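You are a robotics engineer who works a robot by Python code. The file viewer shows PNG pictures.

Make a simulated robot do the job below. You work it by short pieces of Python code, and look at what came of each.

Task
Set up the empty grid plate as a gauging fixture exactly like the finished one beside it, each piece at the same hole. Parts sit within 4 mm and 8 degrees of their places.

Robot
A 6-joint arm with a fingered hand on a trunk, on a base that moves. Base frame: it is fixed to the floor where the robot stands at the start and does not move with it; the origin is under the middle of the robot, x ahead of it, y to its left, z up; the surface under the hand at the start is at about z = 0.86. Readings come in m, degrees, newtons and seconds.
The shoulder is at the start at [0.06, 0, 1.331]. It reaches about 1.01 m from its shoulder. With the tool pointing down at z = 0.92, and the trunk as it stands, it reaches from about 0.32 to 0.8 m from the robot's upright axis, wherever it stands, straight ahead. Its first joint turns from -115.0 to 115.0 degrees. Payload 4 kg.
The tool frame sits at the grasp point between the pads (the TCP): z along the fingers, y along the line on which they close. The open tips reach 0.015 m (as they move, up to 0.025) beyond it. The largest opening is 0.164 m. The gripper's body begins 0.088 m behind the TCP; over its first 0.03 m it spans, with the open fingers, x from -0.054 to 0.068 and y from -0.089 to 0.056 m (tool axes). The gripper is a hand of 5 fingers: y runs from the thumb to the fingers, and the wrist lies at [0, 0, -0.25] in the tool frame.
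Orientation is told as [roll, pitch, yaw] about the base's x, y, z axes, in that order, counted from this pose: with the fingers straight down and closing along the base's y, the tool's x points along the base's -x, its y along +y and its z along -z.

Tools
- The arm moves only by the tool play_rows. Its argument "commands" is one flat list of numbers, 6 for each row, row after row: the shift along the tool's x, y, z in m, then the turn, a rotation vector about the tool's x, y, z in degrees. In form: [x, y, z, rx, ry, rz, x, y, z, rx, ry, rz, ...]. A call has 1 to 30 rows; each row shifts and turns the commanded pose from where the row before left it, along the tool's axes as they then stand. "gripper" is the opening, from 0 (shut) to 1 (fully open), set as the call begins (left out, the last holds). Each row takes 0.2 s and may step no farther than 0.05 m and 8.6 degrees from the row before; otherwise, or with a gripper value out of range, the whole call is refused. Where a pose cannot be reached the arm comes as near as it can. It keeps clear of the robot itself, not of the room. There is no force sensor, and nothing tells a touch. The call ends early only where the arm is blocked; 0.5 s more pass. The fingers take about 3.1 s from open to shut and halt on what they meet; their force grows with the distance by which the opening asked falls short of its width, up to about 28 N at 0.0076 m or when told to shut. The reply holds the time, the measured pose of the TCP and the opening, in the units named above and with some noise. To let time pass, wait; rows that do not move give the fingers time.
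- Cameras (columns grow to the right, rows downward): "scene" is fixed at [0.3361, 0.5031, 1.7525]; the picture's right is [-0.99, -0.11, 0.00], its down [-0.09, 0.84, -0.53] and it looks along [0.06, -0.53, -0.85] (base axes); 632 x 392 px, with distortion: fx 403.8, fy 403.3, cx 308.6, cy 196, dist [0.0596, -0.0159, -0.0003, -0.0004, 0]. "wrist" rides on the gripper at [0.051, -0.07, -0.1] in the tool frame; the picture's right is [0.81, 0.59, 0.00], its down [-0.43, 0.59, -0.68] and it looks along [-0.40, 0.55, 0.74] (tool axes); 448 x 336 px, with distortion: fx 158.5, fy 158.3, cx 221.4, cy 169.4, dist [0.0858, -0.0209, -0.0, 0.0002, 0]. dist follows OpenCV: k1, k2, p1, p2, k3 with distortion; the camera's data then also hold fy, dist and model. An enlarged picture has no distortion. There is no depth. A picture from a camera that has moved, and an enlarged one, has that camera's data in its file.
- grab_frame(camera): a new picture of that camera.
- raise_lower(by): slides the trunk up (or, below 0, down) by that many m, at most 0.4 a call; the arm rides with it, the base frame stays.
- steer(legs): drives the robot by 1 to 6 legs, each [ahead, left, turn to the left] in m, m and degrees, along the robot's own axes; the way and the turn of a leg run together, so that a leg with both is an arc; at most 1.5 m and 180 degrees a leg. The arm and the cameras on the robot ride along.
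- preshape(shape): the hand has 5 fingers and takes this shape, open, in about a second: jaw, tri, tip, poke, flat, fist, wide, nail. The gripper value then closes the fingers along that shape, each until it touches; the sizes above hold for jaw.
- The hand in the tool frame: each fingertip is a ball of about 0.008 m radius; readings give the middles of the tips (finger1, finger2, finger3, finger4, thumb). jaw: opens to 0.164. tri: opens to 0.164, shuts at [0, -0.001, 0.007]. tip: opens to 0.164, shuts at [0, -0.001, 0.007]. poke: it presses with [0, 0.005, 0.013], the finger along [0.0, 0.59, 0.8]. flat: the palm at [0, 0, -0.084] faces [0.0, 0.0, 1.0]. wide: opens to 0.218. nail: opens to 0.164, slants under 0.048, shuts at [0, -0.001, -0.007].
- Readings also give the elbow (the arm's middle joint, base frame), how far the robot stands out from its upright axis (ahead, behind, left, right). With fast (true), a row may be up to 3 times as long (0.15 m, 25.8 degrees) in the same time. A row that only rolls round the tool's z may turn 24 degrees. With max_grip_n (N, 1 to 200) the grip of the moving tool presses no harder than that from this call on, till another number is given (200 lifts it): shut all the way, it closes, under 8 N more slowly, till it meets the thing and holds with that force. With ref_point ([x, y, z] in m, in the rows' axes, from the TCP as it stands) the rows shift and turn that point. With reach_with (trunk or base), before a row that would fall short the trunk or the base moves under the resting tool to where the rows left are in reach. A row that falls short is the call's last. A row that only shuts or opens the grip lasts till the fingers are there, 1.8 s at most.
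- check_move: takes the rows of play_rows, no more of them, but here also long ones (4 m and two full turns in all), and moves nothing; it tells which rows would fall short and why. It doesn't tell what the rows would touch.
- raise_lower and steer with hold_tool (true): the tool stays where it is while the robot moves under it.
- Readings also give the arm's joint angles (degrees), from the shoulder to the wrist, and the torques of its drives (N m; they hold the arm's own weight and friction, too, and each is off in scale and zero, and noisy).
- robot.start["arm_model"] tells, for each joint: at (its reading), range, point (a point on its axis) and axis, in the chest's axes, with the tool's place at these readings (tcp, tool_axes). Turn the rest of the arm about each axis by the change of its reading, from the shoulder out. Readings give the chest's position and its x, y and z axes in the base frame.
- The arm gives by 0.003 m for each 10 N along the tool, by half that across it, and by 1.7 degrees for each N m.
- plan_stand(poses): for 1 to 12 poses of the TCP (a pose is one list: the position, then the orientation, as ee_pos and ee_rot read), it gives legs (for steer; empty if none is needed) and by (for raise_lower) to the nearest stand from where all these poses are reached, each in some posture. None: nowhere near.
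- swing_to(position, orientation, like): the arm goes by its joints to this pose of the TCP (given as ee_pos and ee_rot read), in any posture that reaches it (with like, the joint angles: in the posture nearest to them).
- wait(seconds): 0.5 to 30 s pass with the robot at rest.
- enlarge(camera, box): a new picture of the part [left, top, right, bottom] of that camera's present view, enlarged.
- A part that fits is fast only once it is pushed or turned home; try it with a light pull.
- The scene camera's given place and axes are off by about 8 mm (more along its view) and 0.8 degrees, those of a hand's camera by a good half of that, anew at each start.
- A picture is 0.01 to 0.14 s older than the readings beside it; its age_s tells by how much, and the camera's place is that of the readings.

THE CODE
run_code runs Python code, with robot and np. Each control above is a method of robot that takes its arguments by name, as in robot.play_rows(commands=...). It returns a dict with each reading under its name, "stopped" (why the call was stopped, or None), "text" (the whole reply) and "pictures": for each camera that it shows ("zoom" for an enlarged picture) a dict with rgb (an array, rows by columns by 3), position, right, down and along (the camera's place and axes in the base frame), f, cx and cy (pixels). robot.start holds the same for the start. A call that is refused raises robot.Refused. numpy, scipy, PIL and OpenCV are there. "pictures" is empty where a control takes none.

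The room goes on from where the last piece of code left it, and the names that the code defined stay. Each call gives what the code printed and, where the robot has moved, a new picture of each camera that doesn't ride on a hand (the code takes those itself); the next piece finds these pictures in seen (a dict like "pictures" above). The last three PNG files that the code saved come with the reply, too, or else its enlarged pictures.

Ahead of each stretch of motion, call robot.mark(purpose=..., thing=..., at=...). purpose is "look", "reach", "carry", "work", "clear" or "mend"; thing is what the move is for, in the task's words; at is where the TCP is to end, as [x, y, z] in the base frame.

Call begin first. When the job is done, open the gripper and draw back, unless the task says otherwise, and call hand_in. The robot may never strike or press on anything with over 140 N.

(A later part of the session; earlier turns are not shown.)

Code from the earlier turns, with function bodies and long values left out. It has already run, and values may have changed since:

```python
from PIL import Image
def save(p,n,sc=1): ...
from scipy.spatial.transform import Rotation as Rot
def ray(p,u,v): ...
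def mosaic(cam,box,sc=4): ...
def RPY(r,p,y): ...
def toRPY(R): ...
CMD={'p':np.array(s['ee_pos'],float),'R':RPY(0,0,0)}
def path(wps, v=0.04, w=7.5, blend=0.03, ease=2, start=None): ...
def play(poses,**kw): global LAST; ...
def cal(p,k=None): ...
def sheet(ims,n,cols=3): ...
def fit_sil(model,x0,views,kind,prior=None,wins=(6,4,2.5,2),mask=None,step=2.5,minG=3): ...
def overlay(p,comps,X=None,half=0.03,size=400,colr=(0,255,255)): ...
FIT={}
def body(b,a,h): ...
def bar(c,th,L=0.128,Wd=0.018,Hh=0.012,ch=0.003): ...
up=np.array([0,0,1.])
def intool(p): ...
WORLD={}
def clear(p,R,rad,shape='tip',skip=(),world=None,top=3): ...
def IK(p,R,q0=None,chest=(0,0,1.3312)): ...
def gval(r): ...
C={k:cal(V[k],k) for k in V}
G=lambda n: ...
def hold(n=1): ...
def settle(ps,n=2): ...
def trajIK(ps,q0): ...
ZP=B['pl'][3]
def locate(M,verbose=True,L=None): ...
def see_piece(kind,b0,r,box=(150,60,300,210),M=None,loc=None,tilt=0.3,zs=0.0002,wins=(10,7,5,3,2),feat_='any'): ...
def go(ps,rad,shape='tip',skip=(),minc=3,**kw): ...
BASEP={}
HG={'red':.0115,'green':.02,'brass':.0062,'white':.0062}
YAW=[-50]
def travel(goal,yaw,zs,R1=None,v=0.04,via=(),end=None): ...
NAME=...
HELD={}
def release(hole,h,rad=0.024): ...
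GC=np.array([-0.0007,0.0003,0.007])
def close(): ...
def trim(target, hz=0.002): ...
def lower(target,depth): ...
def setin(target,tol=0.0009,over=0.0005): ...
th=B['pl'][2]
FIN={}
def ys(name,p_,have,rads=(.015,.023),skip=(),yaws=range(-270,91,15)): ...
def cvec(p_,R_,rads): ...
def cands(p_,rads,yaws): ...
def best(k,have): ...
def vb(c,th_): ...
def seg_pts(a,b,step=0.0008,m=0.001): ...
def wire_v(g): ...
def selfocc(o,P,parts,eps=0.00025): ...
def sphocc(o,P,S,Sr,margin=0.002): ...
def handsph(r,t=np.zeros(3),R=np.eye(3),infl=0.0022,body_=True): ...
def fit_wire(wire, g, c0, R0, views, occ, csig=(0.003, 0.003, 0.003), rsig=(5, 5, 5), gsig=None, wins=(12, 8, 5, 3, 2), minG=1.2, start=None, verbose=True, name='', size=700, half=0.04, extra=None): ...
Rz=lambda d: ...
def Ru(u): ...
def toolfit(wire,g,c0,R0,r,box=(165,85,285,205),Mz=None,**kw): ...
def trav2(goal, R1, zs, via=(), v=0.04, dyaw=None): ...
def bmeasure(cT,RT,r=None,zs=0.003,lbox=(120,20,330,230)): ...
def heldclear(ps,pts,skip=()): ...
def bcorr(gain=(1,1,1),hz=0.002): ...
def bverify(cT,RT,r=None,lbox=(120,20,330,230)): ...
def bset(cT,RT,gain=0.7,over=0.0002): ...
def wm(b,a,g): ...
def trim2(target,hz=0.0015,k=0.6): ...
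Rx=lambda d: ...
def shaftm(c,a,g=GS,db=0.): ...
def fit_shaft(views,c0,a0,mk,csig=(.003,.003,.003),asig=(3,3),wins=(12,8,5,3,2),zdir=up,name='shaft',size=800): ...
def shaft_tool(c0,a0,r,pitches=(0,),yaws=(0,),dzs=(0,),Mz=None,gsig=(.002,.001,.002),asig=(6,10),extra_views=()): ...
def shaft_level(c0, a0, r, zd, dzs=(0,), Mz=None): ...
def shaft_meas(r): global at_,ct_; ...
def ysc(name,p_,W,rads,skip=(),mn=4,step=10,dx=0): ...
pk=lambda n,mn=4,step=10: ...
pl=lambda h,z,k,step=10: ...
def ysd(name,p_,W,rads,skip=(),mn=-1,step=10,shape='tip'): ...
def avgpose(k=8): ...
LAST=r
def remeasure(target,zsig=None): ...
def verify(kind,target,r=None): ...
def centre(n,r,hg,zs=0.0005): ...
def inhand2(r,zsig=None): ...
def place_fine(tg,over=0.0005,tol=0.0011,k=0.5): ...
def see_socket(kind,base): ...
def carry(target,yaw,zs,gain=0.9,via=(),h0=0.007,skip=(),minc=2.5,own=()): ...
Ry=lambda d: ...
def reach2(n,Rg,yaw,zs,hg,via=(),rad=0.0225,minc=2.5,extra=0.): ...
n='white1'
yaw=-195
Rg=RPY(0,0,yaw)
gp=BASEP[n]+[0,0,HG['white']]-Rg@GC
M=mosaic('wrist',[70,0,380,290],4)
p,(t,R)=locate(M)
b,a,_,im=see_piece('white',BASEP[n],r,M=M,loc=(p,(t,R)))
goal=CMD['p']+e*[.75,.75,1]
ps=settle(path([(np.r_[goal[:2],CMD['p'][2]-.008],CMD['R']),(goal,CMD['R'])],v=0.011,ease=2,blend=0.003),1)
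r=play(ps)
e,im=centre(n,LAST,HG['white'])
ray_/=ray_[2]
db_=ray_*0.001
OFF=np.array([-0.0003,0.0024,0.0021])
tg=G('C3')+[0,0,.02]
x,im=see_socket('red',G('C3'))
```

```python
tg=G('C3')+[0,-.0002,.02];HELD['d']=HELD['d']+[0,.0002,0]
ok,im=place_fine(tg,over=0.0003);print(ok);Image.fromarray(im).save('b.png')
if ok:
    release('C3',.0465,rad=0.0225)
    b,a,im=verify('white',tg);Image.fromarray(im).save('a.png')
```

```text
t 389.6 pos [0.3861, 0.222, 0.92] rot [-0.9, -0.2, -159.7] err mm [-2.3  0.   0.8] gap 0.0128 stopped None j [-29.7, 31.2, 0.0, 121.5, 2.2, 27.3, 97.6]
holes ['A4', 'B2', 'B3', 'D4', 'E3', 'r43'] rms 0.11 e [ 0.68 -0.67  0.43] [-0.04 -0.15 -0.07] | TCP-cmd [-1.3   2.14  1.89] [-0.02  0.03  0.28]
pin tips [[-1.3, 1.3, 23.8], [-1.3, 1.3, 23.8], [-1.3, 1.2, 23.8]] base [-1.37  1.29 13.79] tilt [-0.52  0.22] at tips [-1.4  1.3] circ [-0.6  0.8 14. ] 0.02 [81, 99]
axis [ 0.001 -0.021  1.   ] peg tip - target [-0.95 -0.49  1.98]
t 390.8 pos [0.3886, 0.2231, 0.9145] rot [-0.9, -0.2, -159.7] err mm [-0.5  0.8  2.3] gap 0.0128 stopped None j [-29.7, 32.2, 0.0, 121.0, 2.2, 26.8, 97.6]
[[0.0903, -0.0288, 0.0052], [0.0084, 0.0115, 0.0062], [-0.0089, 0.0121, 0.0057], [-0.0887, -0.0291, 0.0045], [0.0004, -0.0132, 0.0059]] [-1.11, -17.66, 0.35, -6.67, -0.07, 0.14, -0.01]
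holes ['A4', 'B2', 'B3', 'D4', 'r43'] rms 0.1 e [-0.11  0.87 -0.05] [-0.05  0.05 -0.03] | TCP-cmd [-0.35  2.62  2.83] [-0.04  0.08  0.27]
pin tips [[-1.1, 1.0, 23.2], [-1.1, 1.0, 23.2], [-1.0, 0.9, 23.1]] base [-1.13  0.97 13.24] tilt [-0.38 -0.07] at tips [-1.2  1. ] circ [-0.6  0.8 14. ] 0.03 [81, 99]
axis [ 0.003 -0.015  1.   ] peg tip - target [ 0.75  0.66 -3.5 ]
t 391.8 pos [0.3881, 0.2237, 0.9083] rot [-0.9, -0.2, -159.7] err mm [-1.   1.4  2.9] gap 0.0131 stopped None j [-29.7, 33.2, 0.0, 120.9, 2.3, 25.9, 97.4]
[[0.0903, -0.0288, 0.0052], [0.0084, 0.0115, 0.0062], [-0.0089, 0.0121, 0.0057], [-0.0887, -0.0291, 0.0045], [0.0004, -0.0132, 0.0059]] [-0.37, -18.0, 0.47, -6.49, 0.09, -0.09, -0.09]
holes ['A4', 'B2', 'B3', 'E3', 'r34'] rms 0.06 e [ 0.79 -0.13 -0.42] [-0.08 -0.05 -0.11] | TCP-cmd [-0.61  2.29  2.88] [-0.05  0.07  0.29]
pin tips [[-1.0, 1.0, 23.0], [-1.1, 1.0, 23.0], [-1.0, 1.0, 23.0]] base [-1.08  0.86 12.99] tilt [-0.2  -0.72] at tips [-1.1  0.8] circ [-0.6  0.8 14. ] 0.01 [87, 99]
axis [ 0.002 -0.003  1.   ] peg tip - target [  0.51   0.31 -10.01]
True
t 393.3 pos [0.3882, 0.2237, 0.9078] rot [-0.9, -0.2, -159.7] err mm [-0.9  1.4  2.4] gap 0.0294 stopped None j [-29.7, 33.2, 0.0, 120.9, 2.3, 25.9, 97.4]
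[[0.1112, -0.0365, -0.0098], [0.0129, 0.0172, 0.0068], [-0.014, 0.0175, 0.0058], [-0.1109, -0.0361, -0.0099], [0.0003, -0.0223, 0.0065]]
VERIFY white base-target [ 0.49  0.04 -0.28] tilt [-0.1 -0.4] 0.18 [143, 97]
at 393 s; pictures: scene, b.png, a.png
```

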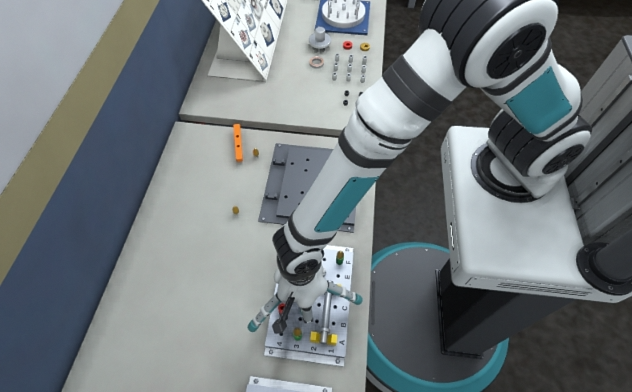

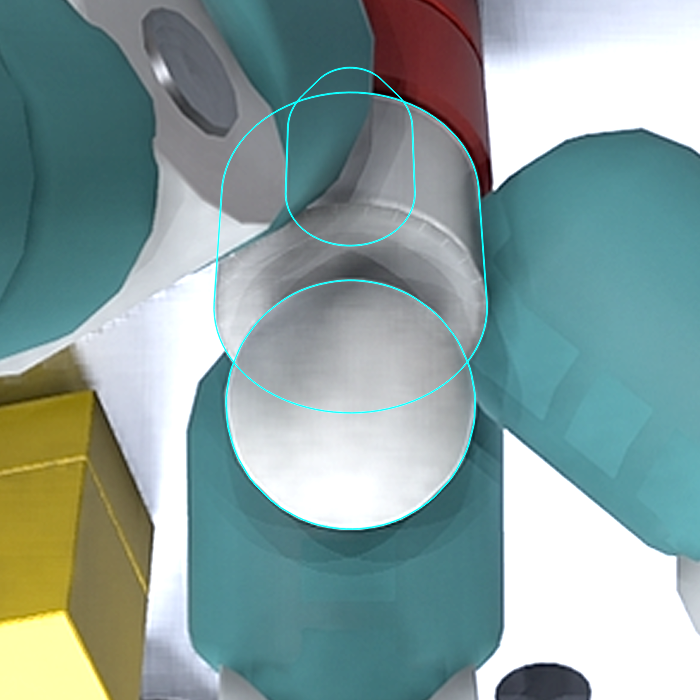

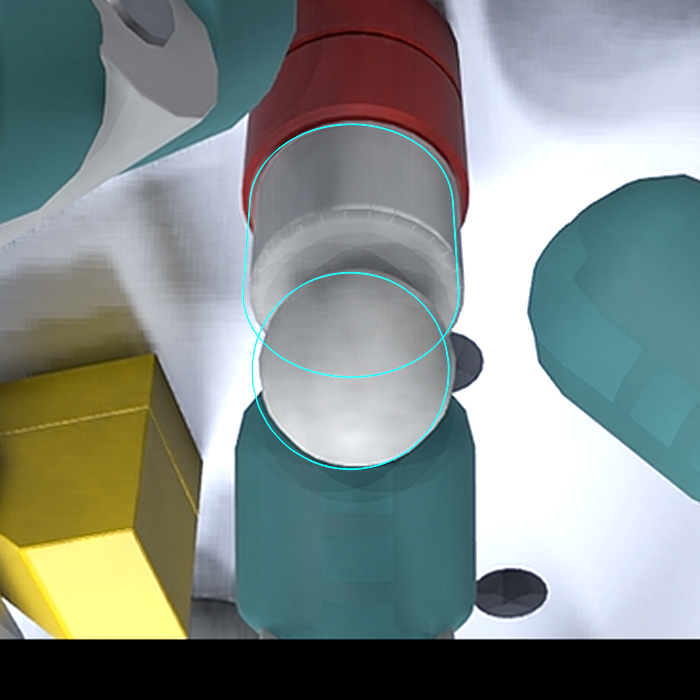

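```python
def wire_bar(g):
    L,Wd,Hh,ch,rh=g;pr=[(L/2-ch,-Wd/2),(L/2,-Wd/2+ch),(L/2,Wd/2-ch),(L/2-ch,Wd/2),(-L/2+ch,Wd/2),(-L/2,Wd/2-ch),(-L/2,-Wd/2+ch),(-L/2+ch,-Wd/2)];ns=[4,14,4,110,4,14,4,110];E=[]
    def sp(a,b,n): a=np.array(a);b=np.array(b);u=(np.linspace(.15,.85,n) if n<20 else np.linspace(.01,.99,n))[:,None];return a+(b-a)*u,np.tile((b-a)/np.linalg.norm(b-a),(n,1))
    for i,(u,v) in enumerate(pr):
        u2,v2=pr[(i+1)%8]
        for z in(0,Hh): E.append(sp((u,v,z),(u2,v2,z),ns[i]))
        E.append(sp((u,v,0),(u,v,Hh),8))
    an=np.linspace(0,2*np.pi,36,endpoint=False)
    for s in(-1,1): E.append((np.stack([s*.018+rh*np.cos(an),rh*np.sin(an),np.full(36,Hh)],1),np.stack([-np.sin(an),np.cos(an),0*an],1)))
    return np.vstack([e[0] for e in E]),np.vstack([e[1] for e in E]),bar([0,0,0],0,L,Wd,Hh,ch)
GBAR=np.array([.1278,.0178,.012,.003,.0045])
S=cal(mosaic('scene',[205,105,275,175],6))
cb=FIT['bar'][:3].copy();Rb=Rz(np.degrees(FIT['bar'][3]))
cb,Rb,ims,sc,x=fit_wire(wire_bar,GBAR,cb,Rb,[S,C['M0']],None,csig=(.003,.003,.0002),rsig=(.3,.3,3),gsig=[.001]*5,wins=(5,3,2),size=700,half=.075);sheet(ims,'a.png',2)
# neighbour table: draw its front edge for two heights
q=C['M0'];im=q['rgb'].copy();S2=cal(mosaic('scene',[160,90,400,170],3));im2=S2['rgb'].copy()
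save(S2,'b.png',1.5);Image.fromarray(im).resize((im.shape[1]*2//3,im.shape[0]*2//3)).save('c.png');print(im.shape)
```

```text
shift [-0.48 -0.18  0.33] rot [-0.46 -0.09  0.09] g [127.98  18.09  11.65   2.92   4.21] med 0.2 inl 809 of [510, 508]
(1400, 1000, 3)
at 393 s; pictures: a.png, b.png, c.png
```

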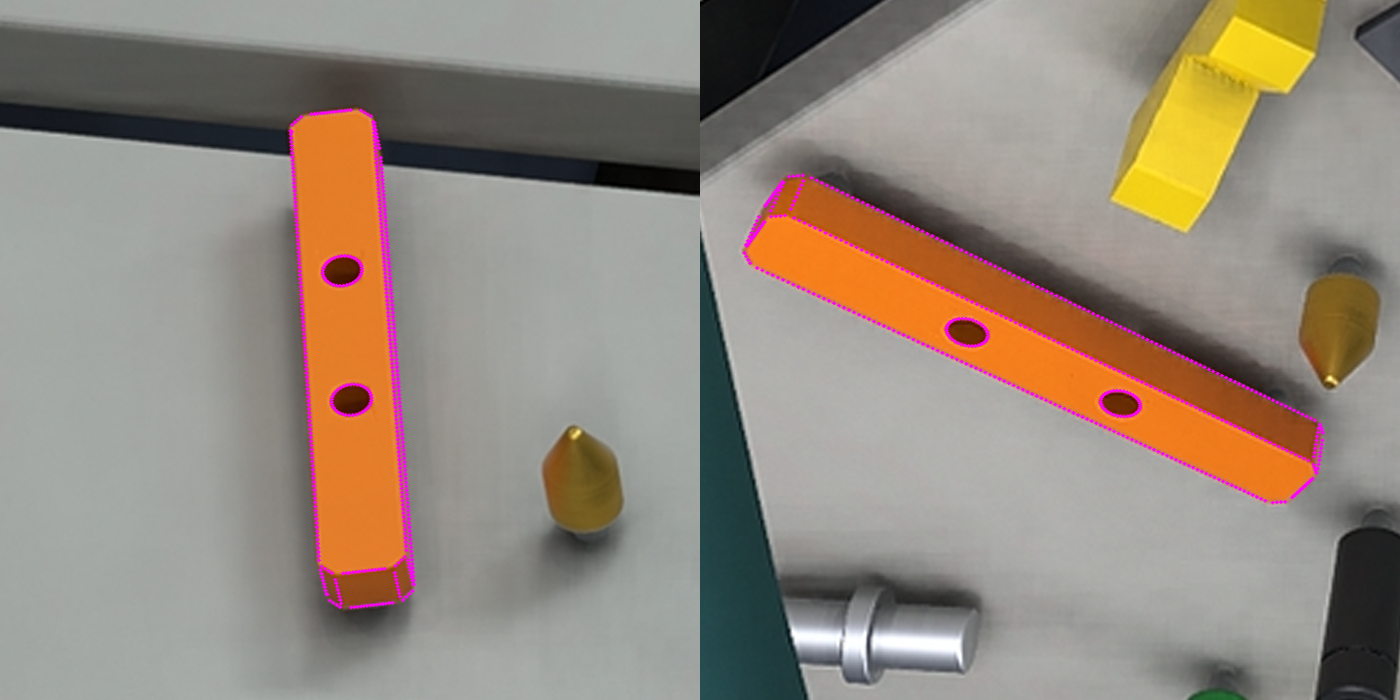

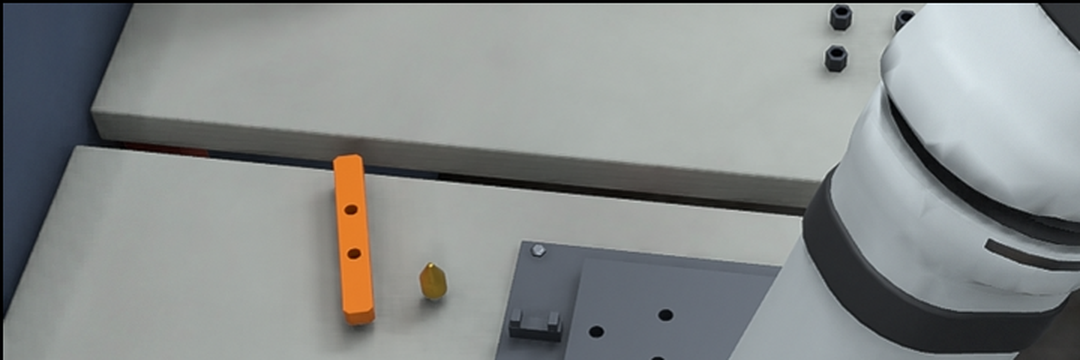

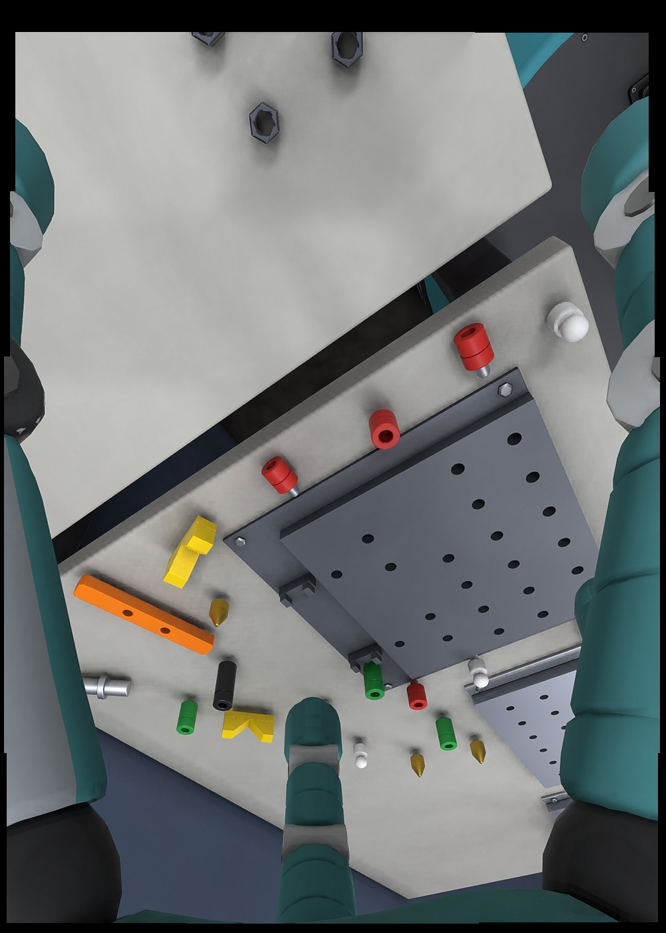

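```python
def pl_(q,a,b):
    o,d1=ray(q,*a);_,d2=ray(q,*b);n_=np.cross(d1,d2);n_/=np.linalg.norm(n_);return n_,n_@o
n1,c1=pl_(S2,(95/1.5,110/1.5),(820/1.5,181/1.5));n2,c2=pl_(C['M0'],(545*1.5,194*1.5),(60*1.5,535*1.5))
for X in(.3,.6): print(X,np.linalg.solve(np.array([n1[1:],n2[1:]]),[c1-n1[0]*X,c2-n2[0]*X]))
GBAR=np.array([.128,.018,.0119,.003,.00425]);cb[2]=0.8691;Rb=Rz(np.degrees(np.arctan2(Rb[1,0],Rb[0,0])))
yb=np.degrees(np.arctan2(Rb[1,0],Rb[0,0]))-180;Rg=RPY(0,0,yb);GPB=np.array([0,0,.0062]);GCB=np.array([-.0003,-.0018,.0064])
gp=cb+Rb@GPB-Rg@GCB;print(yb,gp,(Rg.T@Rb).round(2),clear(gp,Rg,.026,'tip',top=4),IK(gp,Rg))
cT=(G('B4')+G('E4'))/2+[0,0,.065]
for dth in(90,-90):
    RT=Rz(np.degrees(th)+dth);Rp=RT@(Rg.T@Rb).T;pp=cT+RT@GPB-Rp@GCB;print(toRPY(Rp),clear(pp,Rp,.024,'tip',top=4),IK(pp,Rp))
```

```text
0.3 [-0.3027  0.8583]
0.6 [-0.3091  0.8593]
-75.30654351246457 [ 0.623  -0.2107  0.8817] [[ 1.  0.  0.]
 [ 0. -1.  0.]
 [ 0.  0. -1.]] [(5.5, 'bar', 'f2'), (7.4, 'table', 'f2'), (25.3, 'brass1', 'th'), (40.4, 'rflange', 'f1')] (array([ 19. ,  59.9,   0. ,  72.5,   0. ,  47.7, -33.7]), 33.3, 0.0)
[  0.       0.     -91.2935] [(-7.9, 'F3', 'f4'), (9.8, 'A3', 'f1'), (19.4, 'C3', 'th'), (27.2, 'E4', 'f4')] (array([-26.2,  29.7,   0. , 116.9,   0.1,  33.4,  27.4]), 30.1, 0.0)
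[ 0.      0.     88.7065] [(16.7, 'C3', 'f3'), (27.6, 'B4', 'f4'), (27.7, 'E4', 'f1'), (45.1, 'F3', 'f1')] (array([ -26.3,   29.3,    0. ,  117.6,    0.1,   33.1, -152.5]), 19.5, 0.0)
at 393 s; pictures: none, as the robot has not moved
```

```python
OFF=np.array([0.0008,0.001,0.002])
ps=trav2(gp-OFF+[0,0,.0005],Rg,0.988)
robot.mark(purpose='reach',thing=NAME['bar'],at=[float(v) for v in gp])
r=go(ps,0.026,'tiplight',skip=['table'],minc=3,gripper=gval(0.026));print(r['fingertips'])
BOX=(150,35,345,215)
def toolfit(wire,g,c0,R0,r,box=(165,85,285,205),Mz=None,sc=None,**kw):
    Mz=Mz or mosaic('wrist',list(box),4 if box==BOX else 6);pT=intool(Mz)
    return fit_wire(wire,g,c0,R0,[pT],handsph(r,body_=False),**kw)
Rt=Rg.T@Rb;ct=GCB-Rt@GPB;Mz=mosaic('wrist',list(BOX),4);out=[]
for s_ in((0,0,0),(0,.002,0),(0,-.002,0),(.002,0,0),(-.002,0,0),(0,0,.002)):
    out.append(toolfit(wire_bar,GBAR,ct,Rt,r,Mz=Mz,rsig=(.5,.5,1),start=s_,half=.075,size=900))
ct,Rt,ims,sc,x=max(out,key=lambda o:o[3])
print('grasp point in tool',((ct+Rt@GPB)*1000).round(2),'wanted',GCB*1000);Image.fromarray(ims[0]).save('a.png')
```

```text
rows 26 min clearance (5.5, 'bar', 'f2', 24) joint margin 25.5
t 399.5 pos [0.6238, -0.2102, 0.8824] rot [-0.2, 0.0, -74.9] err mm [1.6 1.5 2.2] gap 0.0363 stopped None j [18.9, 59.1, 0.0, 73.5, -0.2, 47.3, -33.8]
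[[0.113, -0.0369, -0.0116], [0.0155, 0.0215, 0.0062], [-0.0155, 0.0212, 0.0061], [-0.1132, -0.0369, -0.012], [0.0001, -0.027, 0.0064]]
 shift [-0.12 -0.61  0.26] rot [-0.72 -0.15 -0.42] g  med 0.23 inl 276 of [393]
 shift [-0.13 -0.62  0.25] rot [-0.73 -0.14 -0.42] g  med 0.23 inl 274 of [393]
 shift [-0.12 -0.62  0.25] rot [-0.73 -0.14 -0.43] g  med 0.22 inl 277 of [393]
 shift [ 1.35 -0.66  0.17] rot [-0.72 -0.06 -0.48] g  med 0.23 inl 263 of [395]
 shift [-2.66 -0.46  0.51] rot [-0.69 -0.14 -0.41] g  med 0.23 inl 354 of [387]
 shift [-0.13 -0.63  0.23] rot [-0.72 -0.13 -0.43] g  med 0.18 inl 273 of [393]
grasp point in tool [-2.97 -2.34  6.92] wanted [-0.3 -1.8  6.4]
at 400 s; pictures: scene, a.png
```

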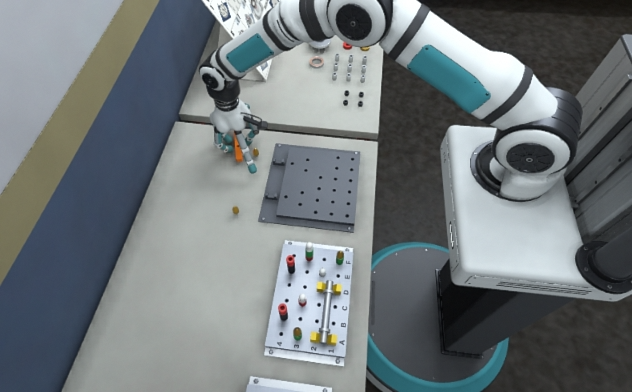

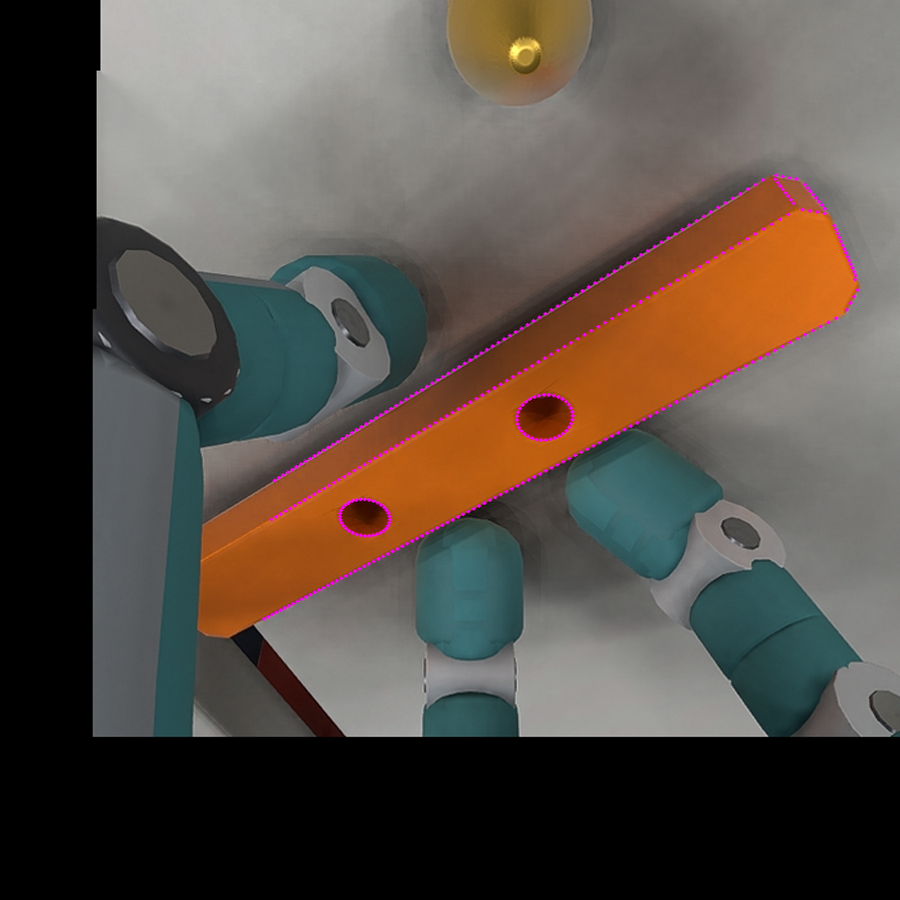

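```python
et=(ct+Rt@GPB-GCB)*[.8,.6,.6];p1=CMD['p']+CMD['R']@et
r=play([(p1,CMD['R'])]*2);r=play([(p1,CMD['R'])]*6,gripper=0,max_grip_n=10);print(r['fingertips'])
WORLD.pop('bar',None)
def barfit(ct,Rt,r,starts=((0,0,0),(.0015,0,0),(-.0015,0,0),(0,.0015,0),(0,-.0015,0),(0,0,0,0,.03,0),(0,0,0,0,-.03,0),(0,0,0,.06,0,0),(0,0,0,-.06,0,0))):
    Mz=mosaic('wrist',list(BOX),4);out=[toolfit(wire_bar,GBAR,ct,Rt,r,Mz=Mz,start=s_,half=.075,size=900,verbose=False) for s_ in starts]
    out.sort(key=lambda o:-o[3])
    for o in out[:3]: print('  bar',(o[4][:3]*1000).round(2),np.degrees(o[4][3:6]).round(2),o[3])
    ct,Rt,ims,sc,x=out[0];print('grasp point in tool',((ct+Rt@GPB)*1000).round(2),'world euler',Rot.from_matrix(CMD['R']@Rt).as_euler('xyz',degrees=True).round(2));return ct,Rt,ims[0]
ct,Rt,im=barfit(ct-et,Rt,r);Image.fromarray(im).save('a.png')
```

```text
t 400.0 pos [0.6215, -0.2108, 0.8829] rot [-0.1, 0.0, -74.9] err mm [-0.9  3.1  3. ] gap 0.0363 stopped None j [19.1, 59.1, 0.0, 73.6, -0.2, 47.3, -33.9]
t 402.1 pos [0.6214, -0.2108, 0.8826] rot [-0.2, 0.0, -74.9] err mm [-1.   3.1  2.7] gap 0.0154 stopped None j [19.1, 59.1, 0.0, 73.6, -0.2, 47.3, -33.9]
[[0.0976, -0.0311, 0.002], [0.0088, 0.014, 0.0072], [-0.0095, 0.0131, 0.0058], [-0.0957, -0.0309, 0.0021], [-0.0003, -0.0149, 0.0076]]
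  bar [-1.38  1.82  0.13] [-1.21 -0.16  0.71] 232
  bar [-1.39  1.82  0.13] [-1.2  -0.16  0.7 ] 232
  bar [-1.39  1.83  0.14] [-1.17 -0.14  0.7 ] 232
grasp point in tool [-2.24 -0.32  6.74] world euler [ -1.9   -0.29 105.  ]
at 402 s; pictures: scene, a.png
```

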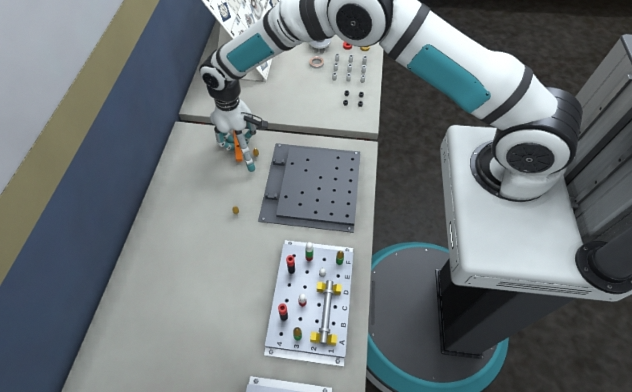

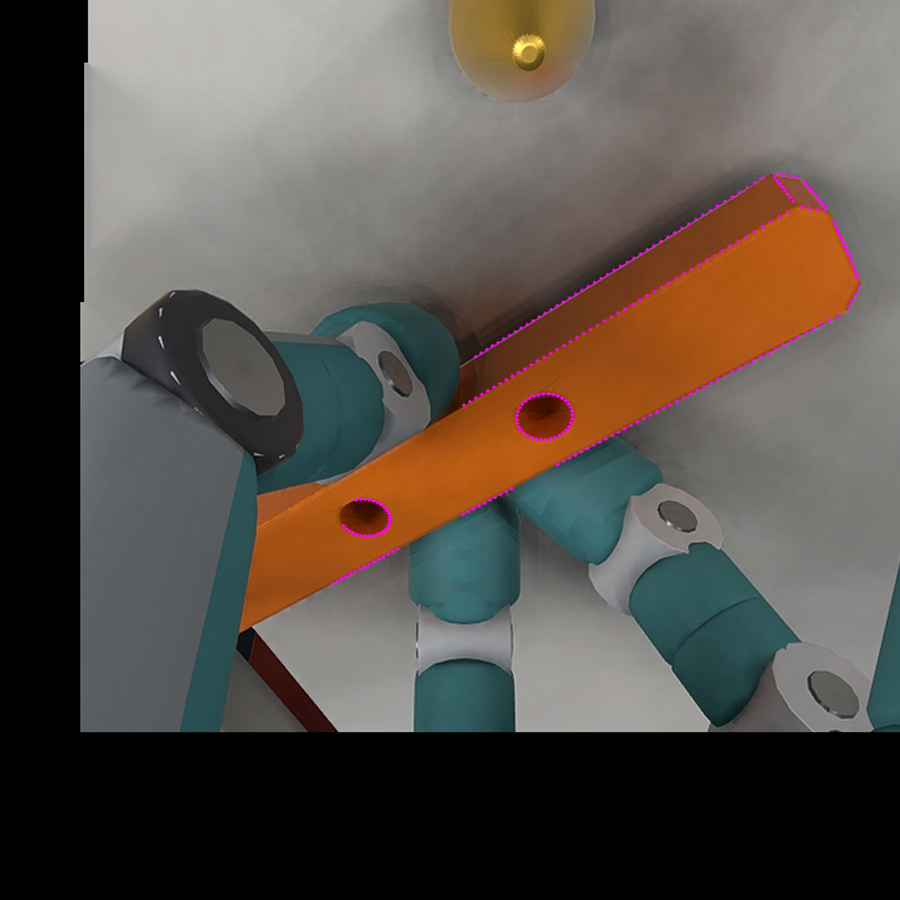

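```python
S=cal(mosaic('scene',[265,240,315,335],6));SO={}
for h in('B4','E4'):
    x,e_,nn=fit_sil(lambda x:[body(np.r_[x,ZP+.045],up,.02)],G(h)[:2],[S],'red',wins=(6,4,2),step=2);SO[h]=x-G(h)[:2];print(h,SO[h]*1000,round(e_,2),nn)
Image.fromarray(overlay(S,[body(G(h)+[0,0,.045],up,.02) for h in('B4','E4')],size=900,half=.07)).save('c.png')
cT=(G('B4')+G('E4'))/2+[0,0,.065]+np.r_[(SO['B4']+SO['E4'])/2*.6,0];RT=Rz(np.degrees(th)-90)
HB=dict(wire=wire_bar,g=GBAR,ct=ct,Rt=Rt,pegs=np.array([[-.054,0,-.01],[.054,0,-.01]]),name='bar',box=BOX,half=.075)
OFF=np.array([0.0,0.0025,0.002])
Rp=RT@Rt.T;hov=cT+[0,0,.021]-Rp@ct;print(toRPY(Rp))
ps=trav2(hov-OFF,Rp,1.003,via=[(0.50,0.15)],dyaw=toRPY(Rp)[2]-toRPY(CMD['R'])[2])
bpts=np.vstack([wire_bar(GBAR)[0][::5],HB['pegs']]);print(heldclear(ps,bpts,skip=['table']));print(trajIK(ps,LAST['joint angles'])[::5])
robot.mark(purpose='carry',thing=NAME['bar'],at=[float(v) for v in cT-Rp@ct])
r=go(ps,0.017,'tip',skip=['table'],minc=3);print(r['fingertips'])
def bmeasure(cT,RT,r=None,lbox=(70,0,380,290)):
    r=r or LAST;M=mosaic('wrist',list(lbox),4);p,(t,R)=locate(M)
    ct,Rt,im=barfit(HB['ct'],HB['Rt'],r)
    HB.update(ct=ct,Rt=Rt);c=t+R@ct;Rw=R@Rt
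    d=(HB['pegs']@Rw.T+c)-((HB['pegs']*[1,1,0])@RT.T+cT);er=Rot.from_matrix(Rw@RT.T).as_rotvec(degrees=True)
    print('peg tips - sockets (B,E)',(d*1000).round(2).tolist(),'rot err',er.round(2))
    HB.update(d=d,er=er,view=(M,p,t,R),c=c,Rw=Rw);return d,er,im
d,er,im=bmeasure(cT,RT);Image.fromarray(im).save('a.png');save(HB['view'][0],'b.png',.8)
```

```text
B4 [-0.3727 -0.3511] 0.38 [97]
E4 [0.3858 0.2222] 0.45 [94]
[-1.9008 -0.3046 88.4144]
[(11.0, 'B4', 27), (11.0, 'B4', 28), (11.0, 'E4', 27)]
[[  19.2   59.3    0.    72.6    0.    48.1  -34.    32.9]
 [  18.3   47.     0.    76.7   -0.    56.4  -37.4   24.6]
 [   8.7   37.8    0.    92.8   -0.7   49.5  -68.2   31.5]
 [  -2.9   31.9    0.   103.1   -1.3   44.7  -96.9   36.3]
 [ -15.8   29.     0.   107.9   -1.5   42.1 -124.7   38.9]
 [ -25.9   23.3    0.   119.2   -1.    35.7 -151.7   20.3]]
rows 29 min clearance (28.4, 'brass1', 'th', 0) joint margin 20.3
t 408.7 pos [0.4202, 0.202, 0.9736] rot [-1.8, -0.4, 88.8] err mm [-1.9  2.1  1.4] gap 0.0161 stopped None j [-26.3, 25.3, 0.0, 120.0, -0.9, 32.8, -151.6]
[[0.0891, -0.0294, 0.0047], [0.0103, 0.0123, 0.0066], [-0.0098, 0.0126, 0.0058], [-0.0899, -0.0288, 0.0046], [0.0, -0.0162, 0.0067]]
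holes ['C4', 'D4', 'E1', 'F4'] rms 0.06 e [-0.43  0.13 -0.03] [ 0.07  0.06 -0.05] | TCP-cmd [-0.95  2.61  0.91] [0.07 0.06 0.36]
  bar [-0.06 -0.91 -0.16] [0.6  1.16 0.05] 239
  bar [-0.06 -0.91 -0.16] [0.62 1.16 0.05] 239
  bar [-0.06 -0.91 -0.16] [0.61 1.16 0.05] 239
grasp point in tool [-2.17 -1.17  6.58] world euler [  0.6    1.16 -91.24]
peg tips - sockets (B,E) [[-0.36, 0.38, 11.26], [0.41, 0.39, 8.94]] rot err [ 1.22 -0.57  0.4 ]
at 409 s; pictures: scene, c.png, a.png, b.png
```

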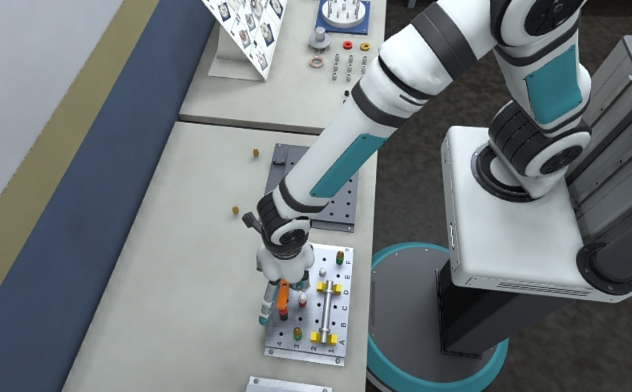

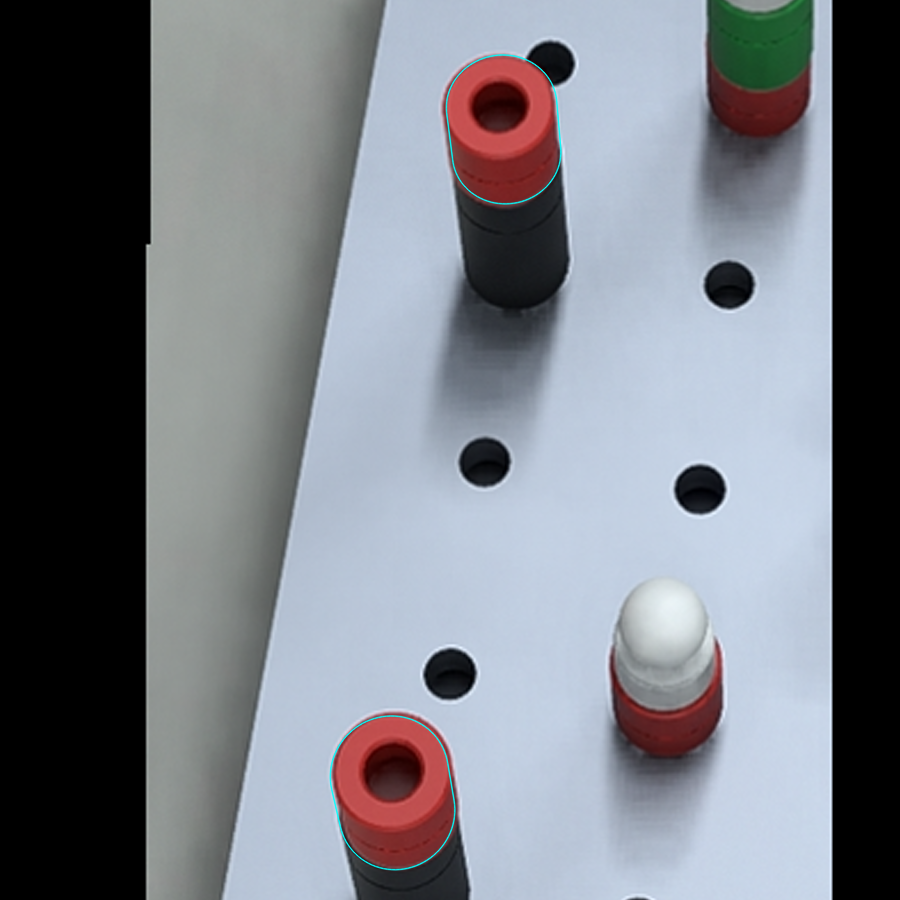

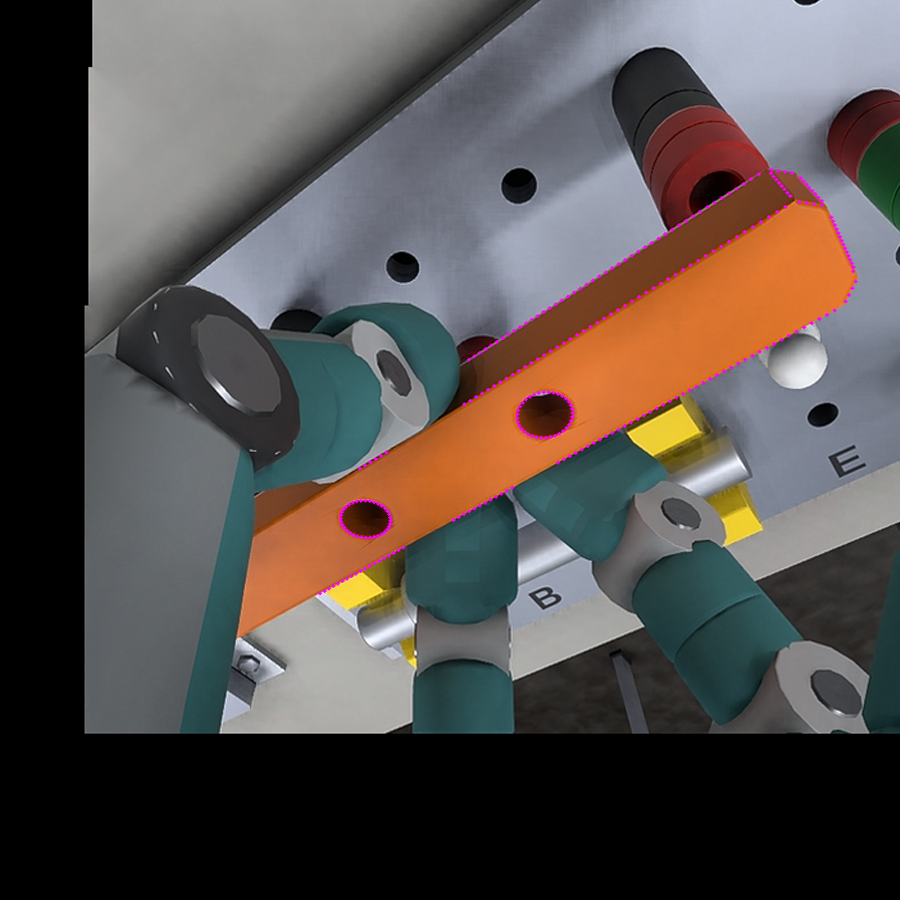

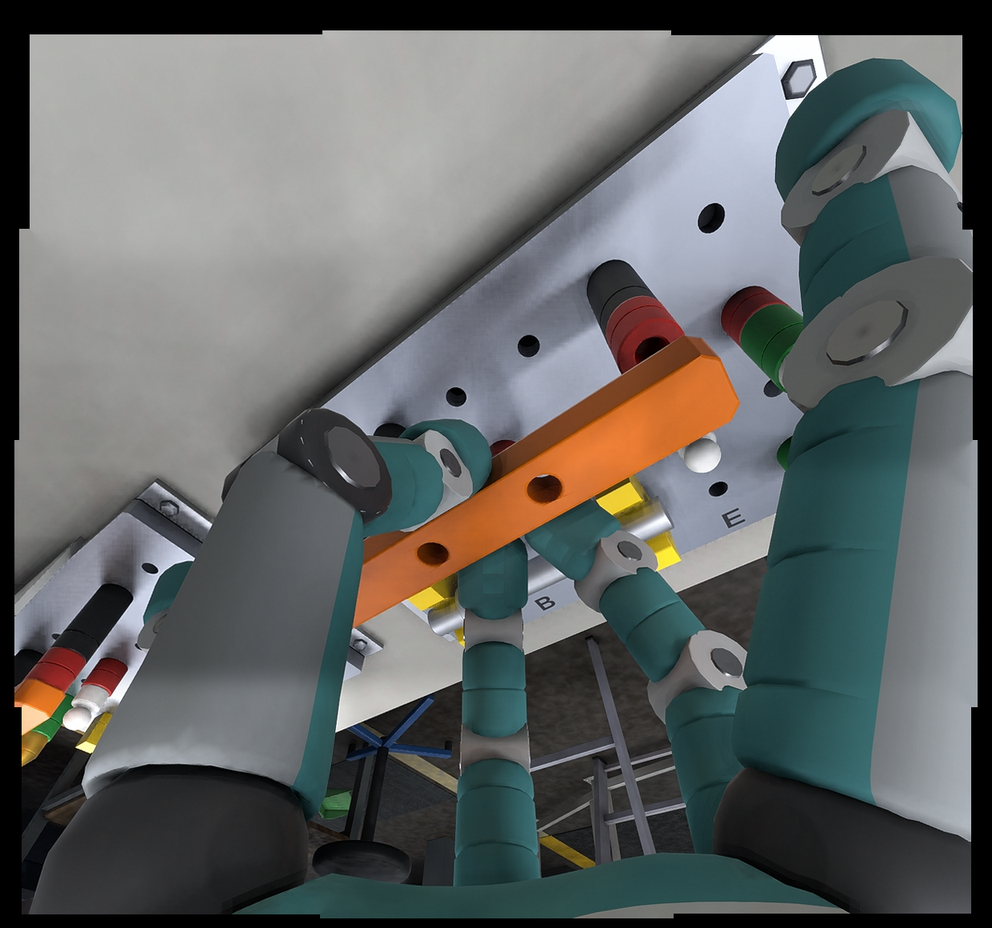

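```python
d=HB['d'];R0=CMD['R'];R1=Rot.from_rotvec([-1.1,0,0],degrees=True).as_matrix()@R0
tip=HB['ct']+HB['Rt']@HB['pegs'].mean(0);dm=d.mean(0)
p1=CMD['p']+R0@tip-R1@tip-dm*[.7,.7,0]-[0,0,dm[2]-0.0015]
r=play([(p1+[0,0,.005],R1),(p1+[0,0,.0015],R1),(p1,R1),(p1,R1)]);print(r['fingertips'])
d,er,im=bmeasure(cT,RT);Image.fromarray(im).save('a.png')
S=cal(mosaic('scene',[262,270,312,335],6));c,Rw=HB['c'],HB['Rw']
Image.fromarray(overlay(S,[q@Rw.T+c for q in wire_bar(GBAR)[2]]+[body(G('B4')+[0,0,.045],up,.02)],X=G('B4')+[0,0,.07],size=700,half=.03)).save('c.png')
```

```text
t 409.6 pos [0.4217, 0.2008, 0.965] rot [-1.9, 0.7, 88.8] err mm [-0.4  0.7  1.4] gap 0.0161 stopped None j [-26.7, 26.5, 0.0, 119.6, -2.7, 32.5, -149.7]
[[0.0891, -0.0294, 0.0047], [0.0103, 0.0123, 0.0066], [-0.0098, 0.0126, 0.0058], [-0.0899, -0.0288, 0.0046], [0.0, -0.0162, 0.0067]]
holes ['C4', 'D4', 'E1', 'F4'] rms 0.06 e [ 1.26 -0.12  0.96] [ 0.   -0.03 -0.02] | TCP-cmd [-0.18  1.66  1.72] [0.1  0.09 0.34]
  bar [0.01 0.   0.02] [-0.   -0.07  0.05] 223
  bar [0.01 0.   0.02] [-0.01 -0.07  0.05] 223
  bar [0.01 0.   0.02] [-0.   -0.07  0.05] 223
grasp point in tool [-2.17 -1.16  6.6 ] world euler [  0.62  -0.02 -91.19]
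peg tips - sockets (B,E) [[0.34, -0.83, 2.37], [1.19, -0.85, 2.21]] rot err [ 0.08 -0.54  0.45]
at 410 s; pictures: scene, a.png, c.png
```

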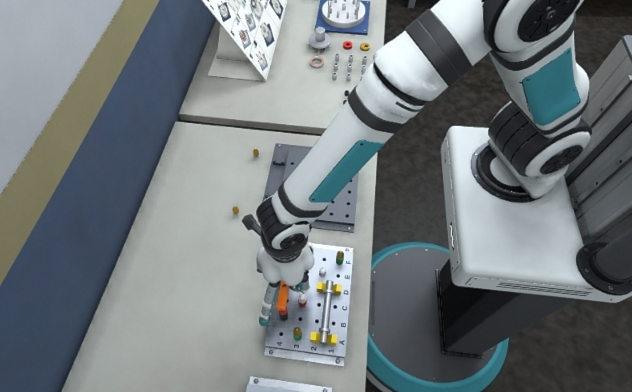

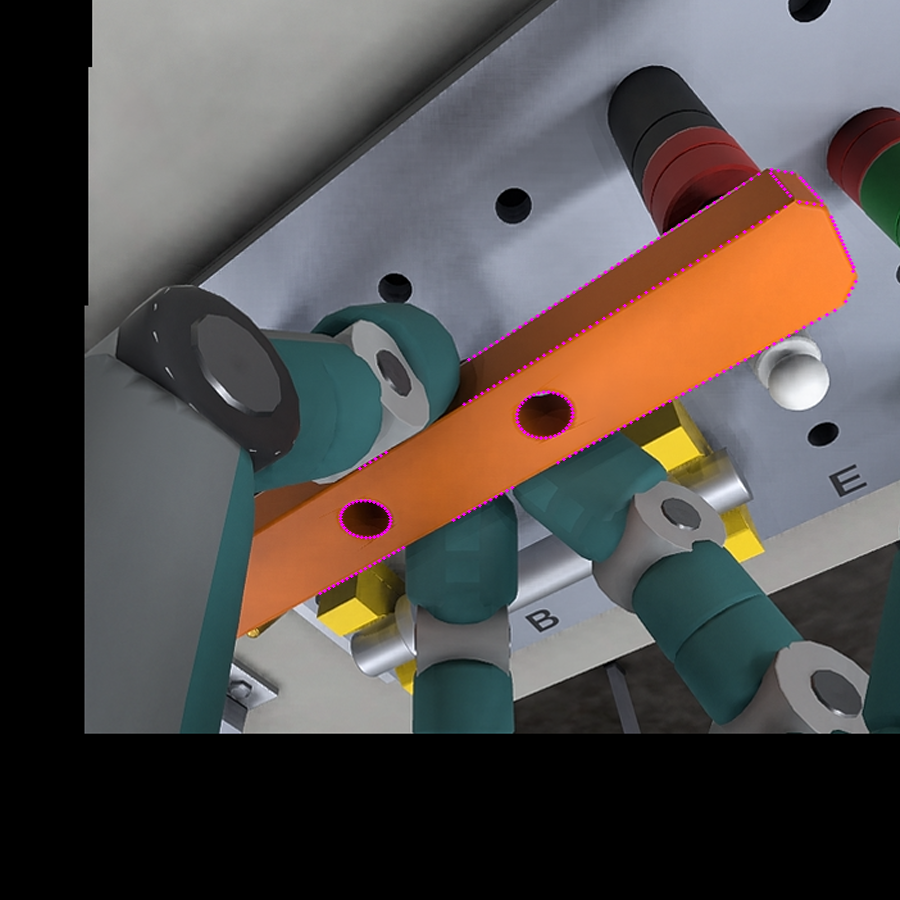

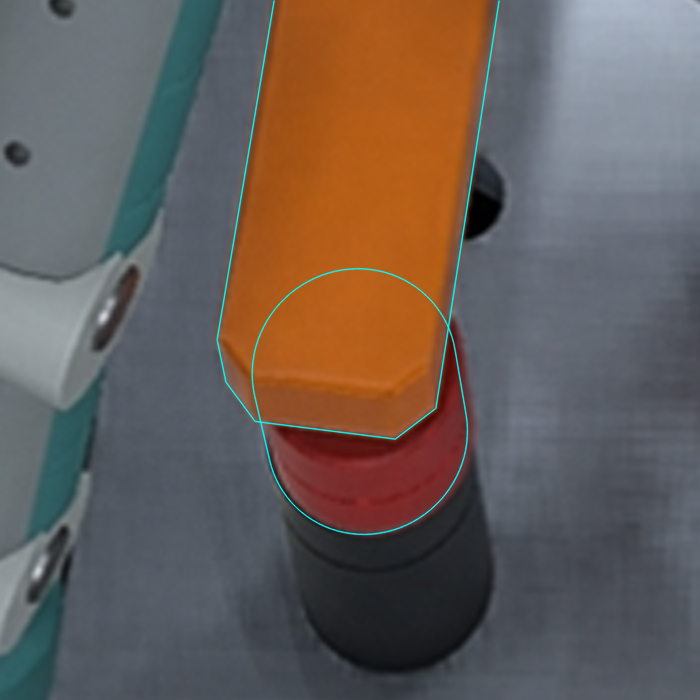

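```python
ok,im=bset(cT,RT,gain=0.65,over=0.0004);Image.fromarray(im).save('a.png');print(ok)
S=cal(mosaic('scene',[262,270,312,335],6));c,Rw=HB['c'],HB['Rw']
Image.fromarray(overlay(S,[q@RT.T+cT for q in wire_bar(GBAR)[2]]+[body(G('B4')+[0,0,.045],up,.02)],X=G('B4')+[0,0,.07],size=700,half=.03)).save('c.png')
```

```text
t 410.5 pos [0.4199, 0.204, 0.9587] rot [-1.9, 0.7, 88.8] err mm [-1.7  3.4  2.4] gap 0.0161 stopped None j [-27.0, 27.4, 0.0, 119.5, -2.8, 31.6, -149.2]
[[0.0891, -0.0294, 0.0047], [0.0103, 0.0123, 0.0066], [-0.0098, 0.0126, 0.0058], [-0.0899, -0.0288, 0.0046], [0.0, -0.0162, 0.0067]] [-1.39, -17.84, 0.12, -7.88, -0.08, -0.08, -0.05]
holes ['C4', 'D4', 'E1', 'F4'] rms 0.08 e [ 0.53  0.23 -0.84] [ 0.04  0.18 -0.07] | TCP-cmd [-0.97  3.63  1.83] [0.02 0.07 0.33]
  bar [0.01 0.   0.  ] [-0.07  0.03 -0.01] 232
  bar [0.01 0.   0.  ] [-0.07  0.03 -0.01] 232
  bar [ 0.01 -0.    0.  ] [-0.05  0.02 -0.01] 232
grasp point in tool [-2.16 -1.17  6.6 ] world euler [  0.55   0.01 -91.2 ]
peg tips - sockets (B,E) [[-0.92, 1.65, -4.88], [-0.13, 1.64, -4.93]] rot err [ 0.02 -0.48  0.42]
t 411.2 pos [0.4203, 0.2023, 0.9542] rot [-1.9, 0.7, 88.8] err mm [-1.3  1.7  3.4] gap 0.0161 stopped None j [-26.8, 28.0, 0.0, 119.5, -2.8, 31.1, -149.4]
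[[0.0891, -0.0294, 0.0047], [0.0103, 0.0123, 0.0066], [-0.0098, 0.0126, 0.0058], [-0.0899, -0.0288, 0.0046], [0.0, -0.0162, 0.0067]] [-0.2, -17.51, 0.01, -7.22, -0.13, -0.07, -0.06]
holes ['D4', 'E1', 'F2', 'F4'] rms 0.09 e [ 0.05 -0.01  0.38] [ 0.09  0.14 -0.07] | TCP-cmd [-0.56  2.23  3.25] [0.09 0.02 0.33]
  bar [-0.02 -0.01  0.01] [ 0.06 -0.    0.01] 234
  bar [-0.02 -0.01  0.02] [ 0.05 -0.    0.01] 233
  bar [-0.02 -0.01  0.02] [ 0.03  0.02 -0.01] 233
grasp point in tool [-2.19 -1.18  6.62] world euler [  0.61   0.01 -91.19]
peg tips - sockets (B,E) [[-0.47, 0.29, -8.89], [0.33, 0.28, -9.08]] rot err [ 0.09 -0.59  0.43]
True
at 411 s; pictures: scene, a.png, c.png
```

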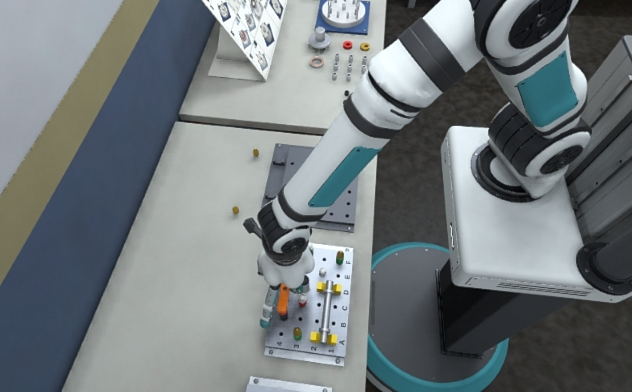

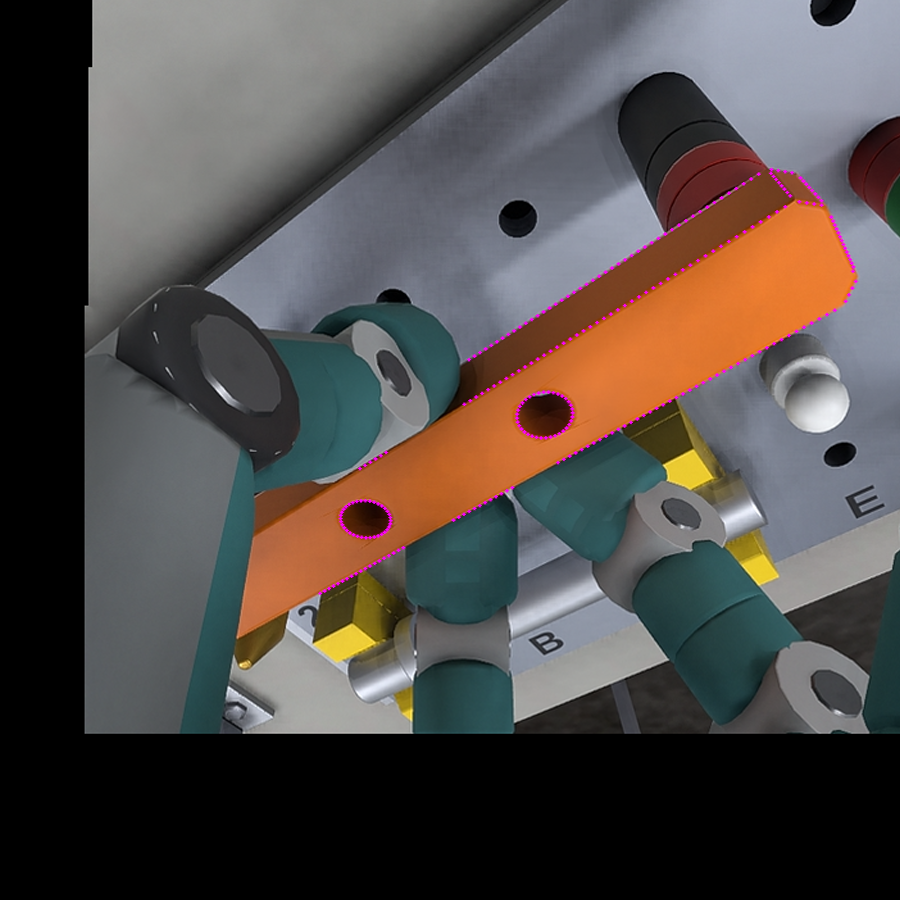

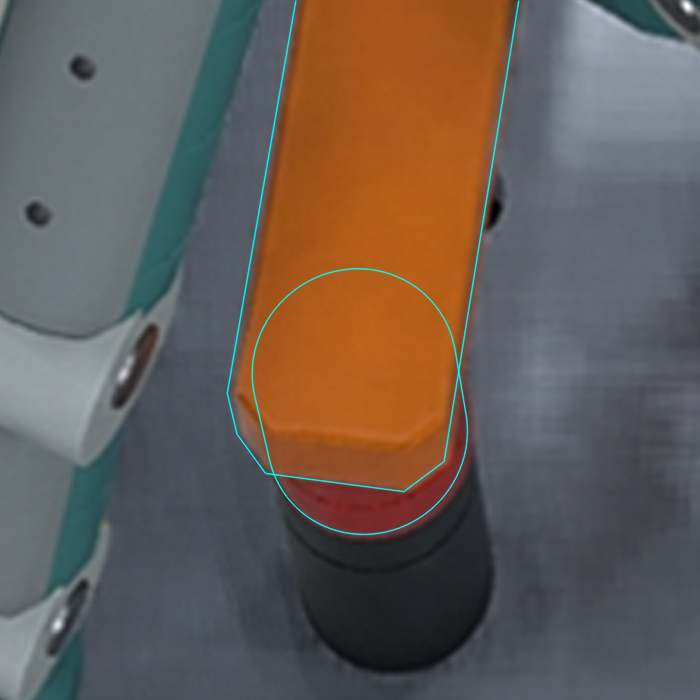

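```python
p1=CMD['p']-[0,0,.0013];r=play([(p1,CMD['R'])]*2);print(r['joint torques'])
robot.mark(purpose='clear',thing=NAME['bar'],at=[float(v) for v in CMD['p']+[0,0,.04]])
r=play(hold(2),gripper=gval(0.026));print(r['fingertips'])
d,er,im=bmeasure(cT,RT);Image.fromarray(im).save('a.png')
WORLD['barP']=FIN['barP'];print(HB['c'],cT)
```

```text
t 411.9 pos [0.4197, 0.2015, 0.9512] rot [-1.9, 0.7, 88.8] err mm [-1.9  0.9  1.7] gap 0.0165 stopped None j [-26.8, 28.2, 0.0, 119.5, -2.8, 30.9, -149.4]
[-0.44, -16.91, 0.32, -7.25, -0.06, 0.01, -0.03]
t 413.8 pos [0.4215, 0.2031, 0.9521] rot [-1.9, 0.7, 88.8] err mm [-0.1  2.5  2.6] gap 0.0364 stopped None j [-26.8, 28.2, 0.0, 119.5, -2.9, 30.8, -149.4]
[[0.1133, -0.0369, -0.0111], [0.0147, 0.0218, 0.0069], [-0.0162, 0.0204, 0.0067], [-0.1099, -0.0362, -0.0076], [-0.0004, -0.0256, 0.0061]]
holes ['C2', 'D4', 'E1', 'F4'] rms 0.05 e [ 0.78 -0.2   1.31] [ 0.08  0.1  -0.01] | TCP-cmd [-0.55  1.8   2.76] [ 0.13 -0.03  0.34]
  bar [-0.09 -0.03 -0.93] [-0.57 -0.08  0.01] 309
  bar [-0.09 -0.02 -0.93] [-0.57 -0.07  0.01] 309
  bar [-0.09 -0.03 -0.93] [-0.57 -0.09  0.02] 308
grasp point in tool [-2.29 -1.26  5.69] world euler [  0.04  -0.07 -91.18]
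peg tips - sockets (B,E) [[-0.57, -0.02, -9.78], [0.28, -0.04, -9.9]] rot err [ 0.06 -0.07  0.45]
[0.4225 0.2046 0.9404] [0.4227 0.2047 0.9403]
at 414 s; pictures: scene, a.png
```

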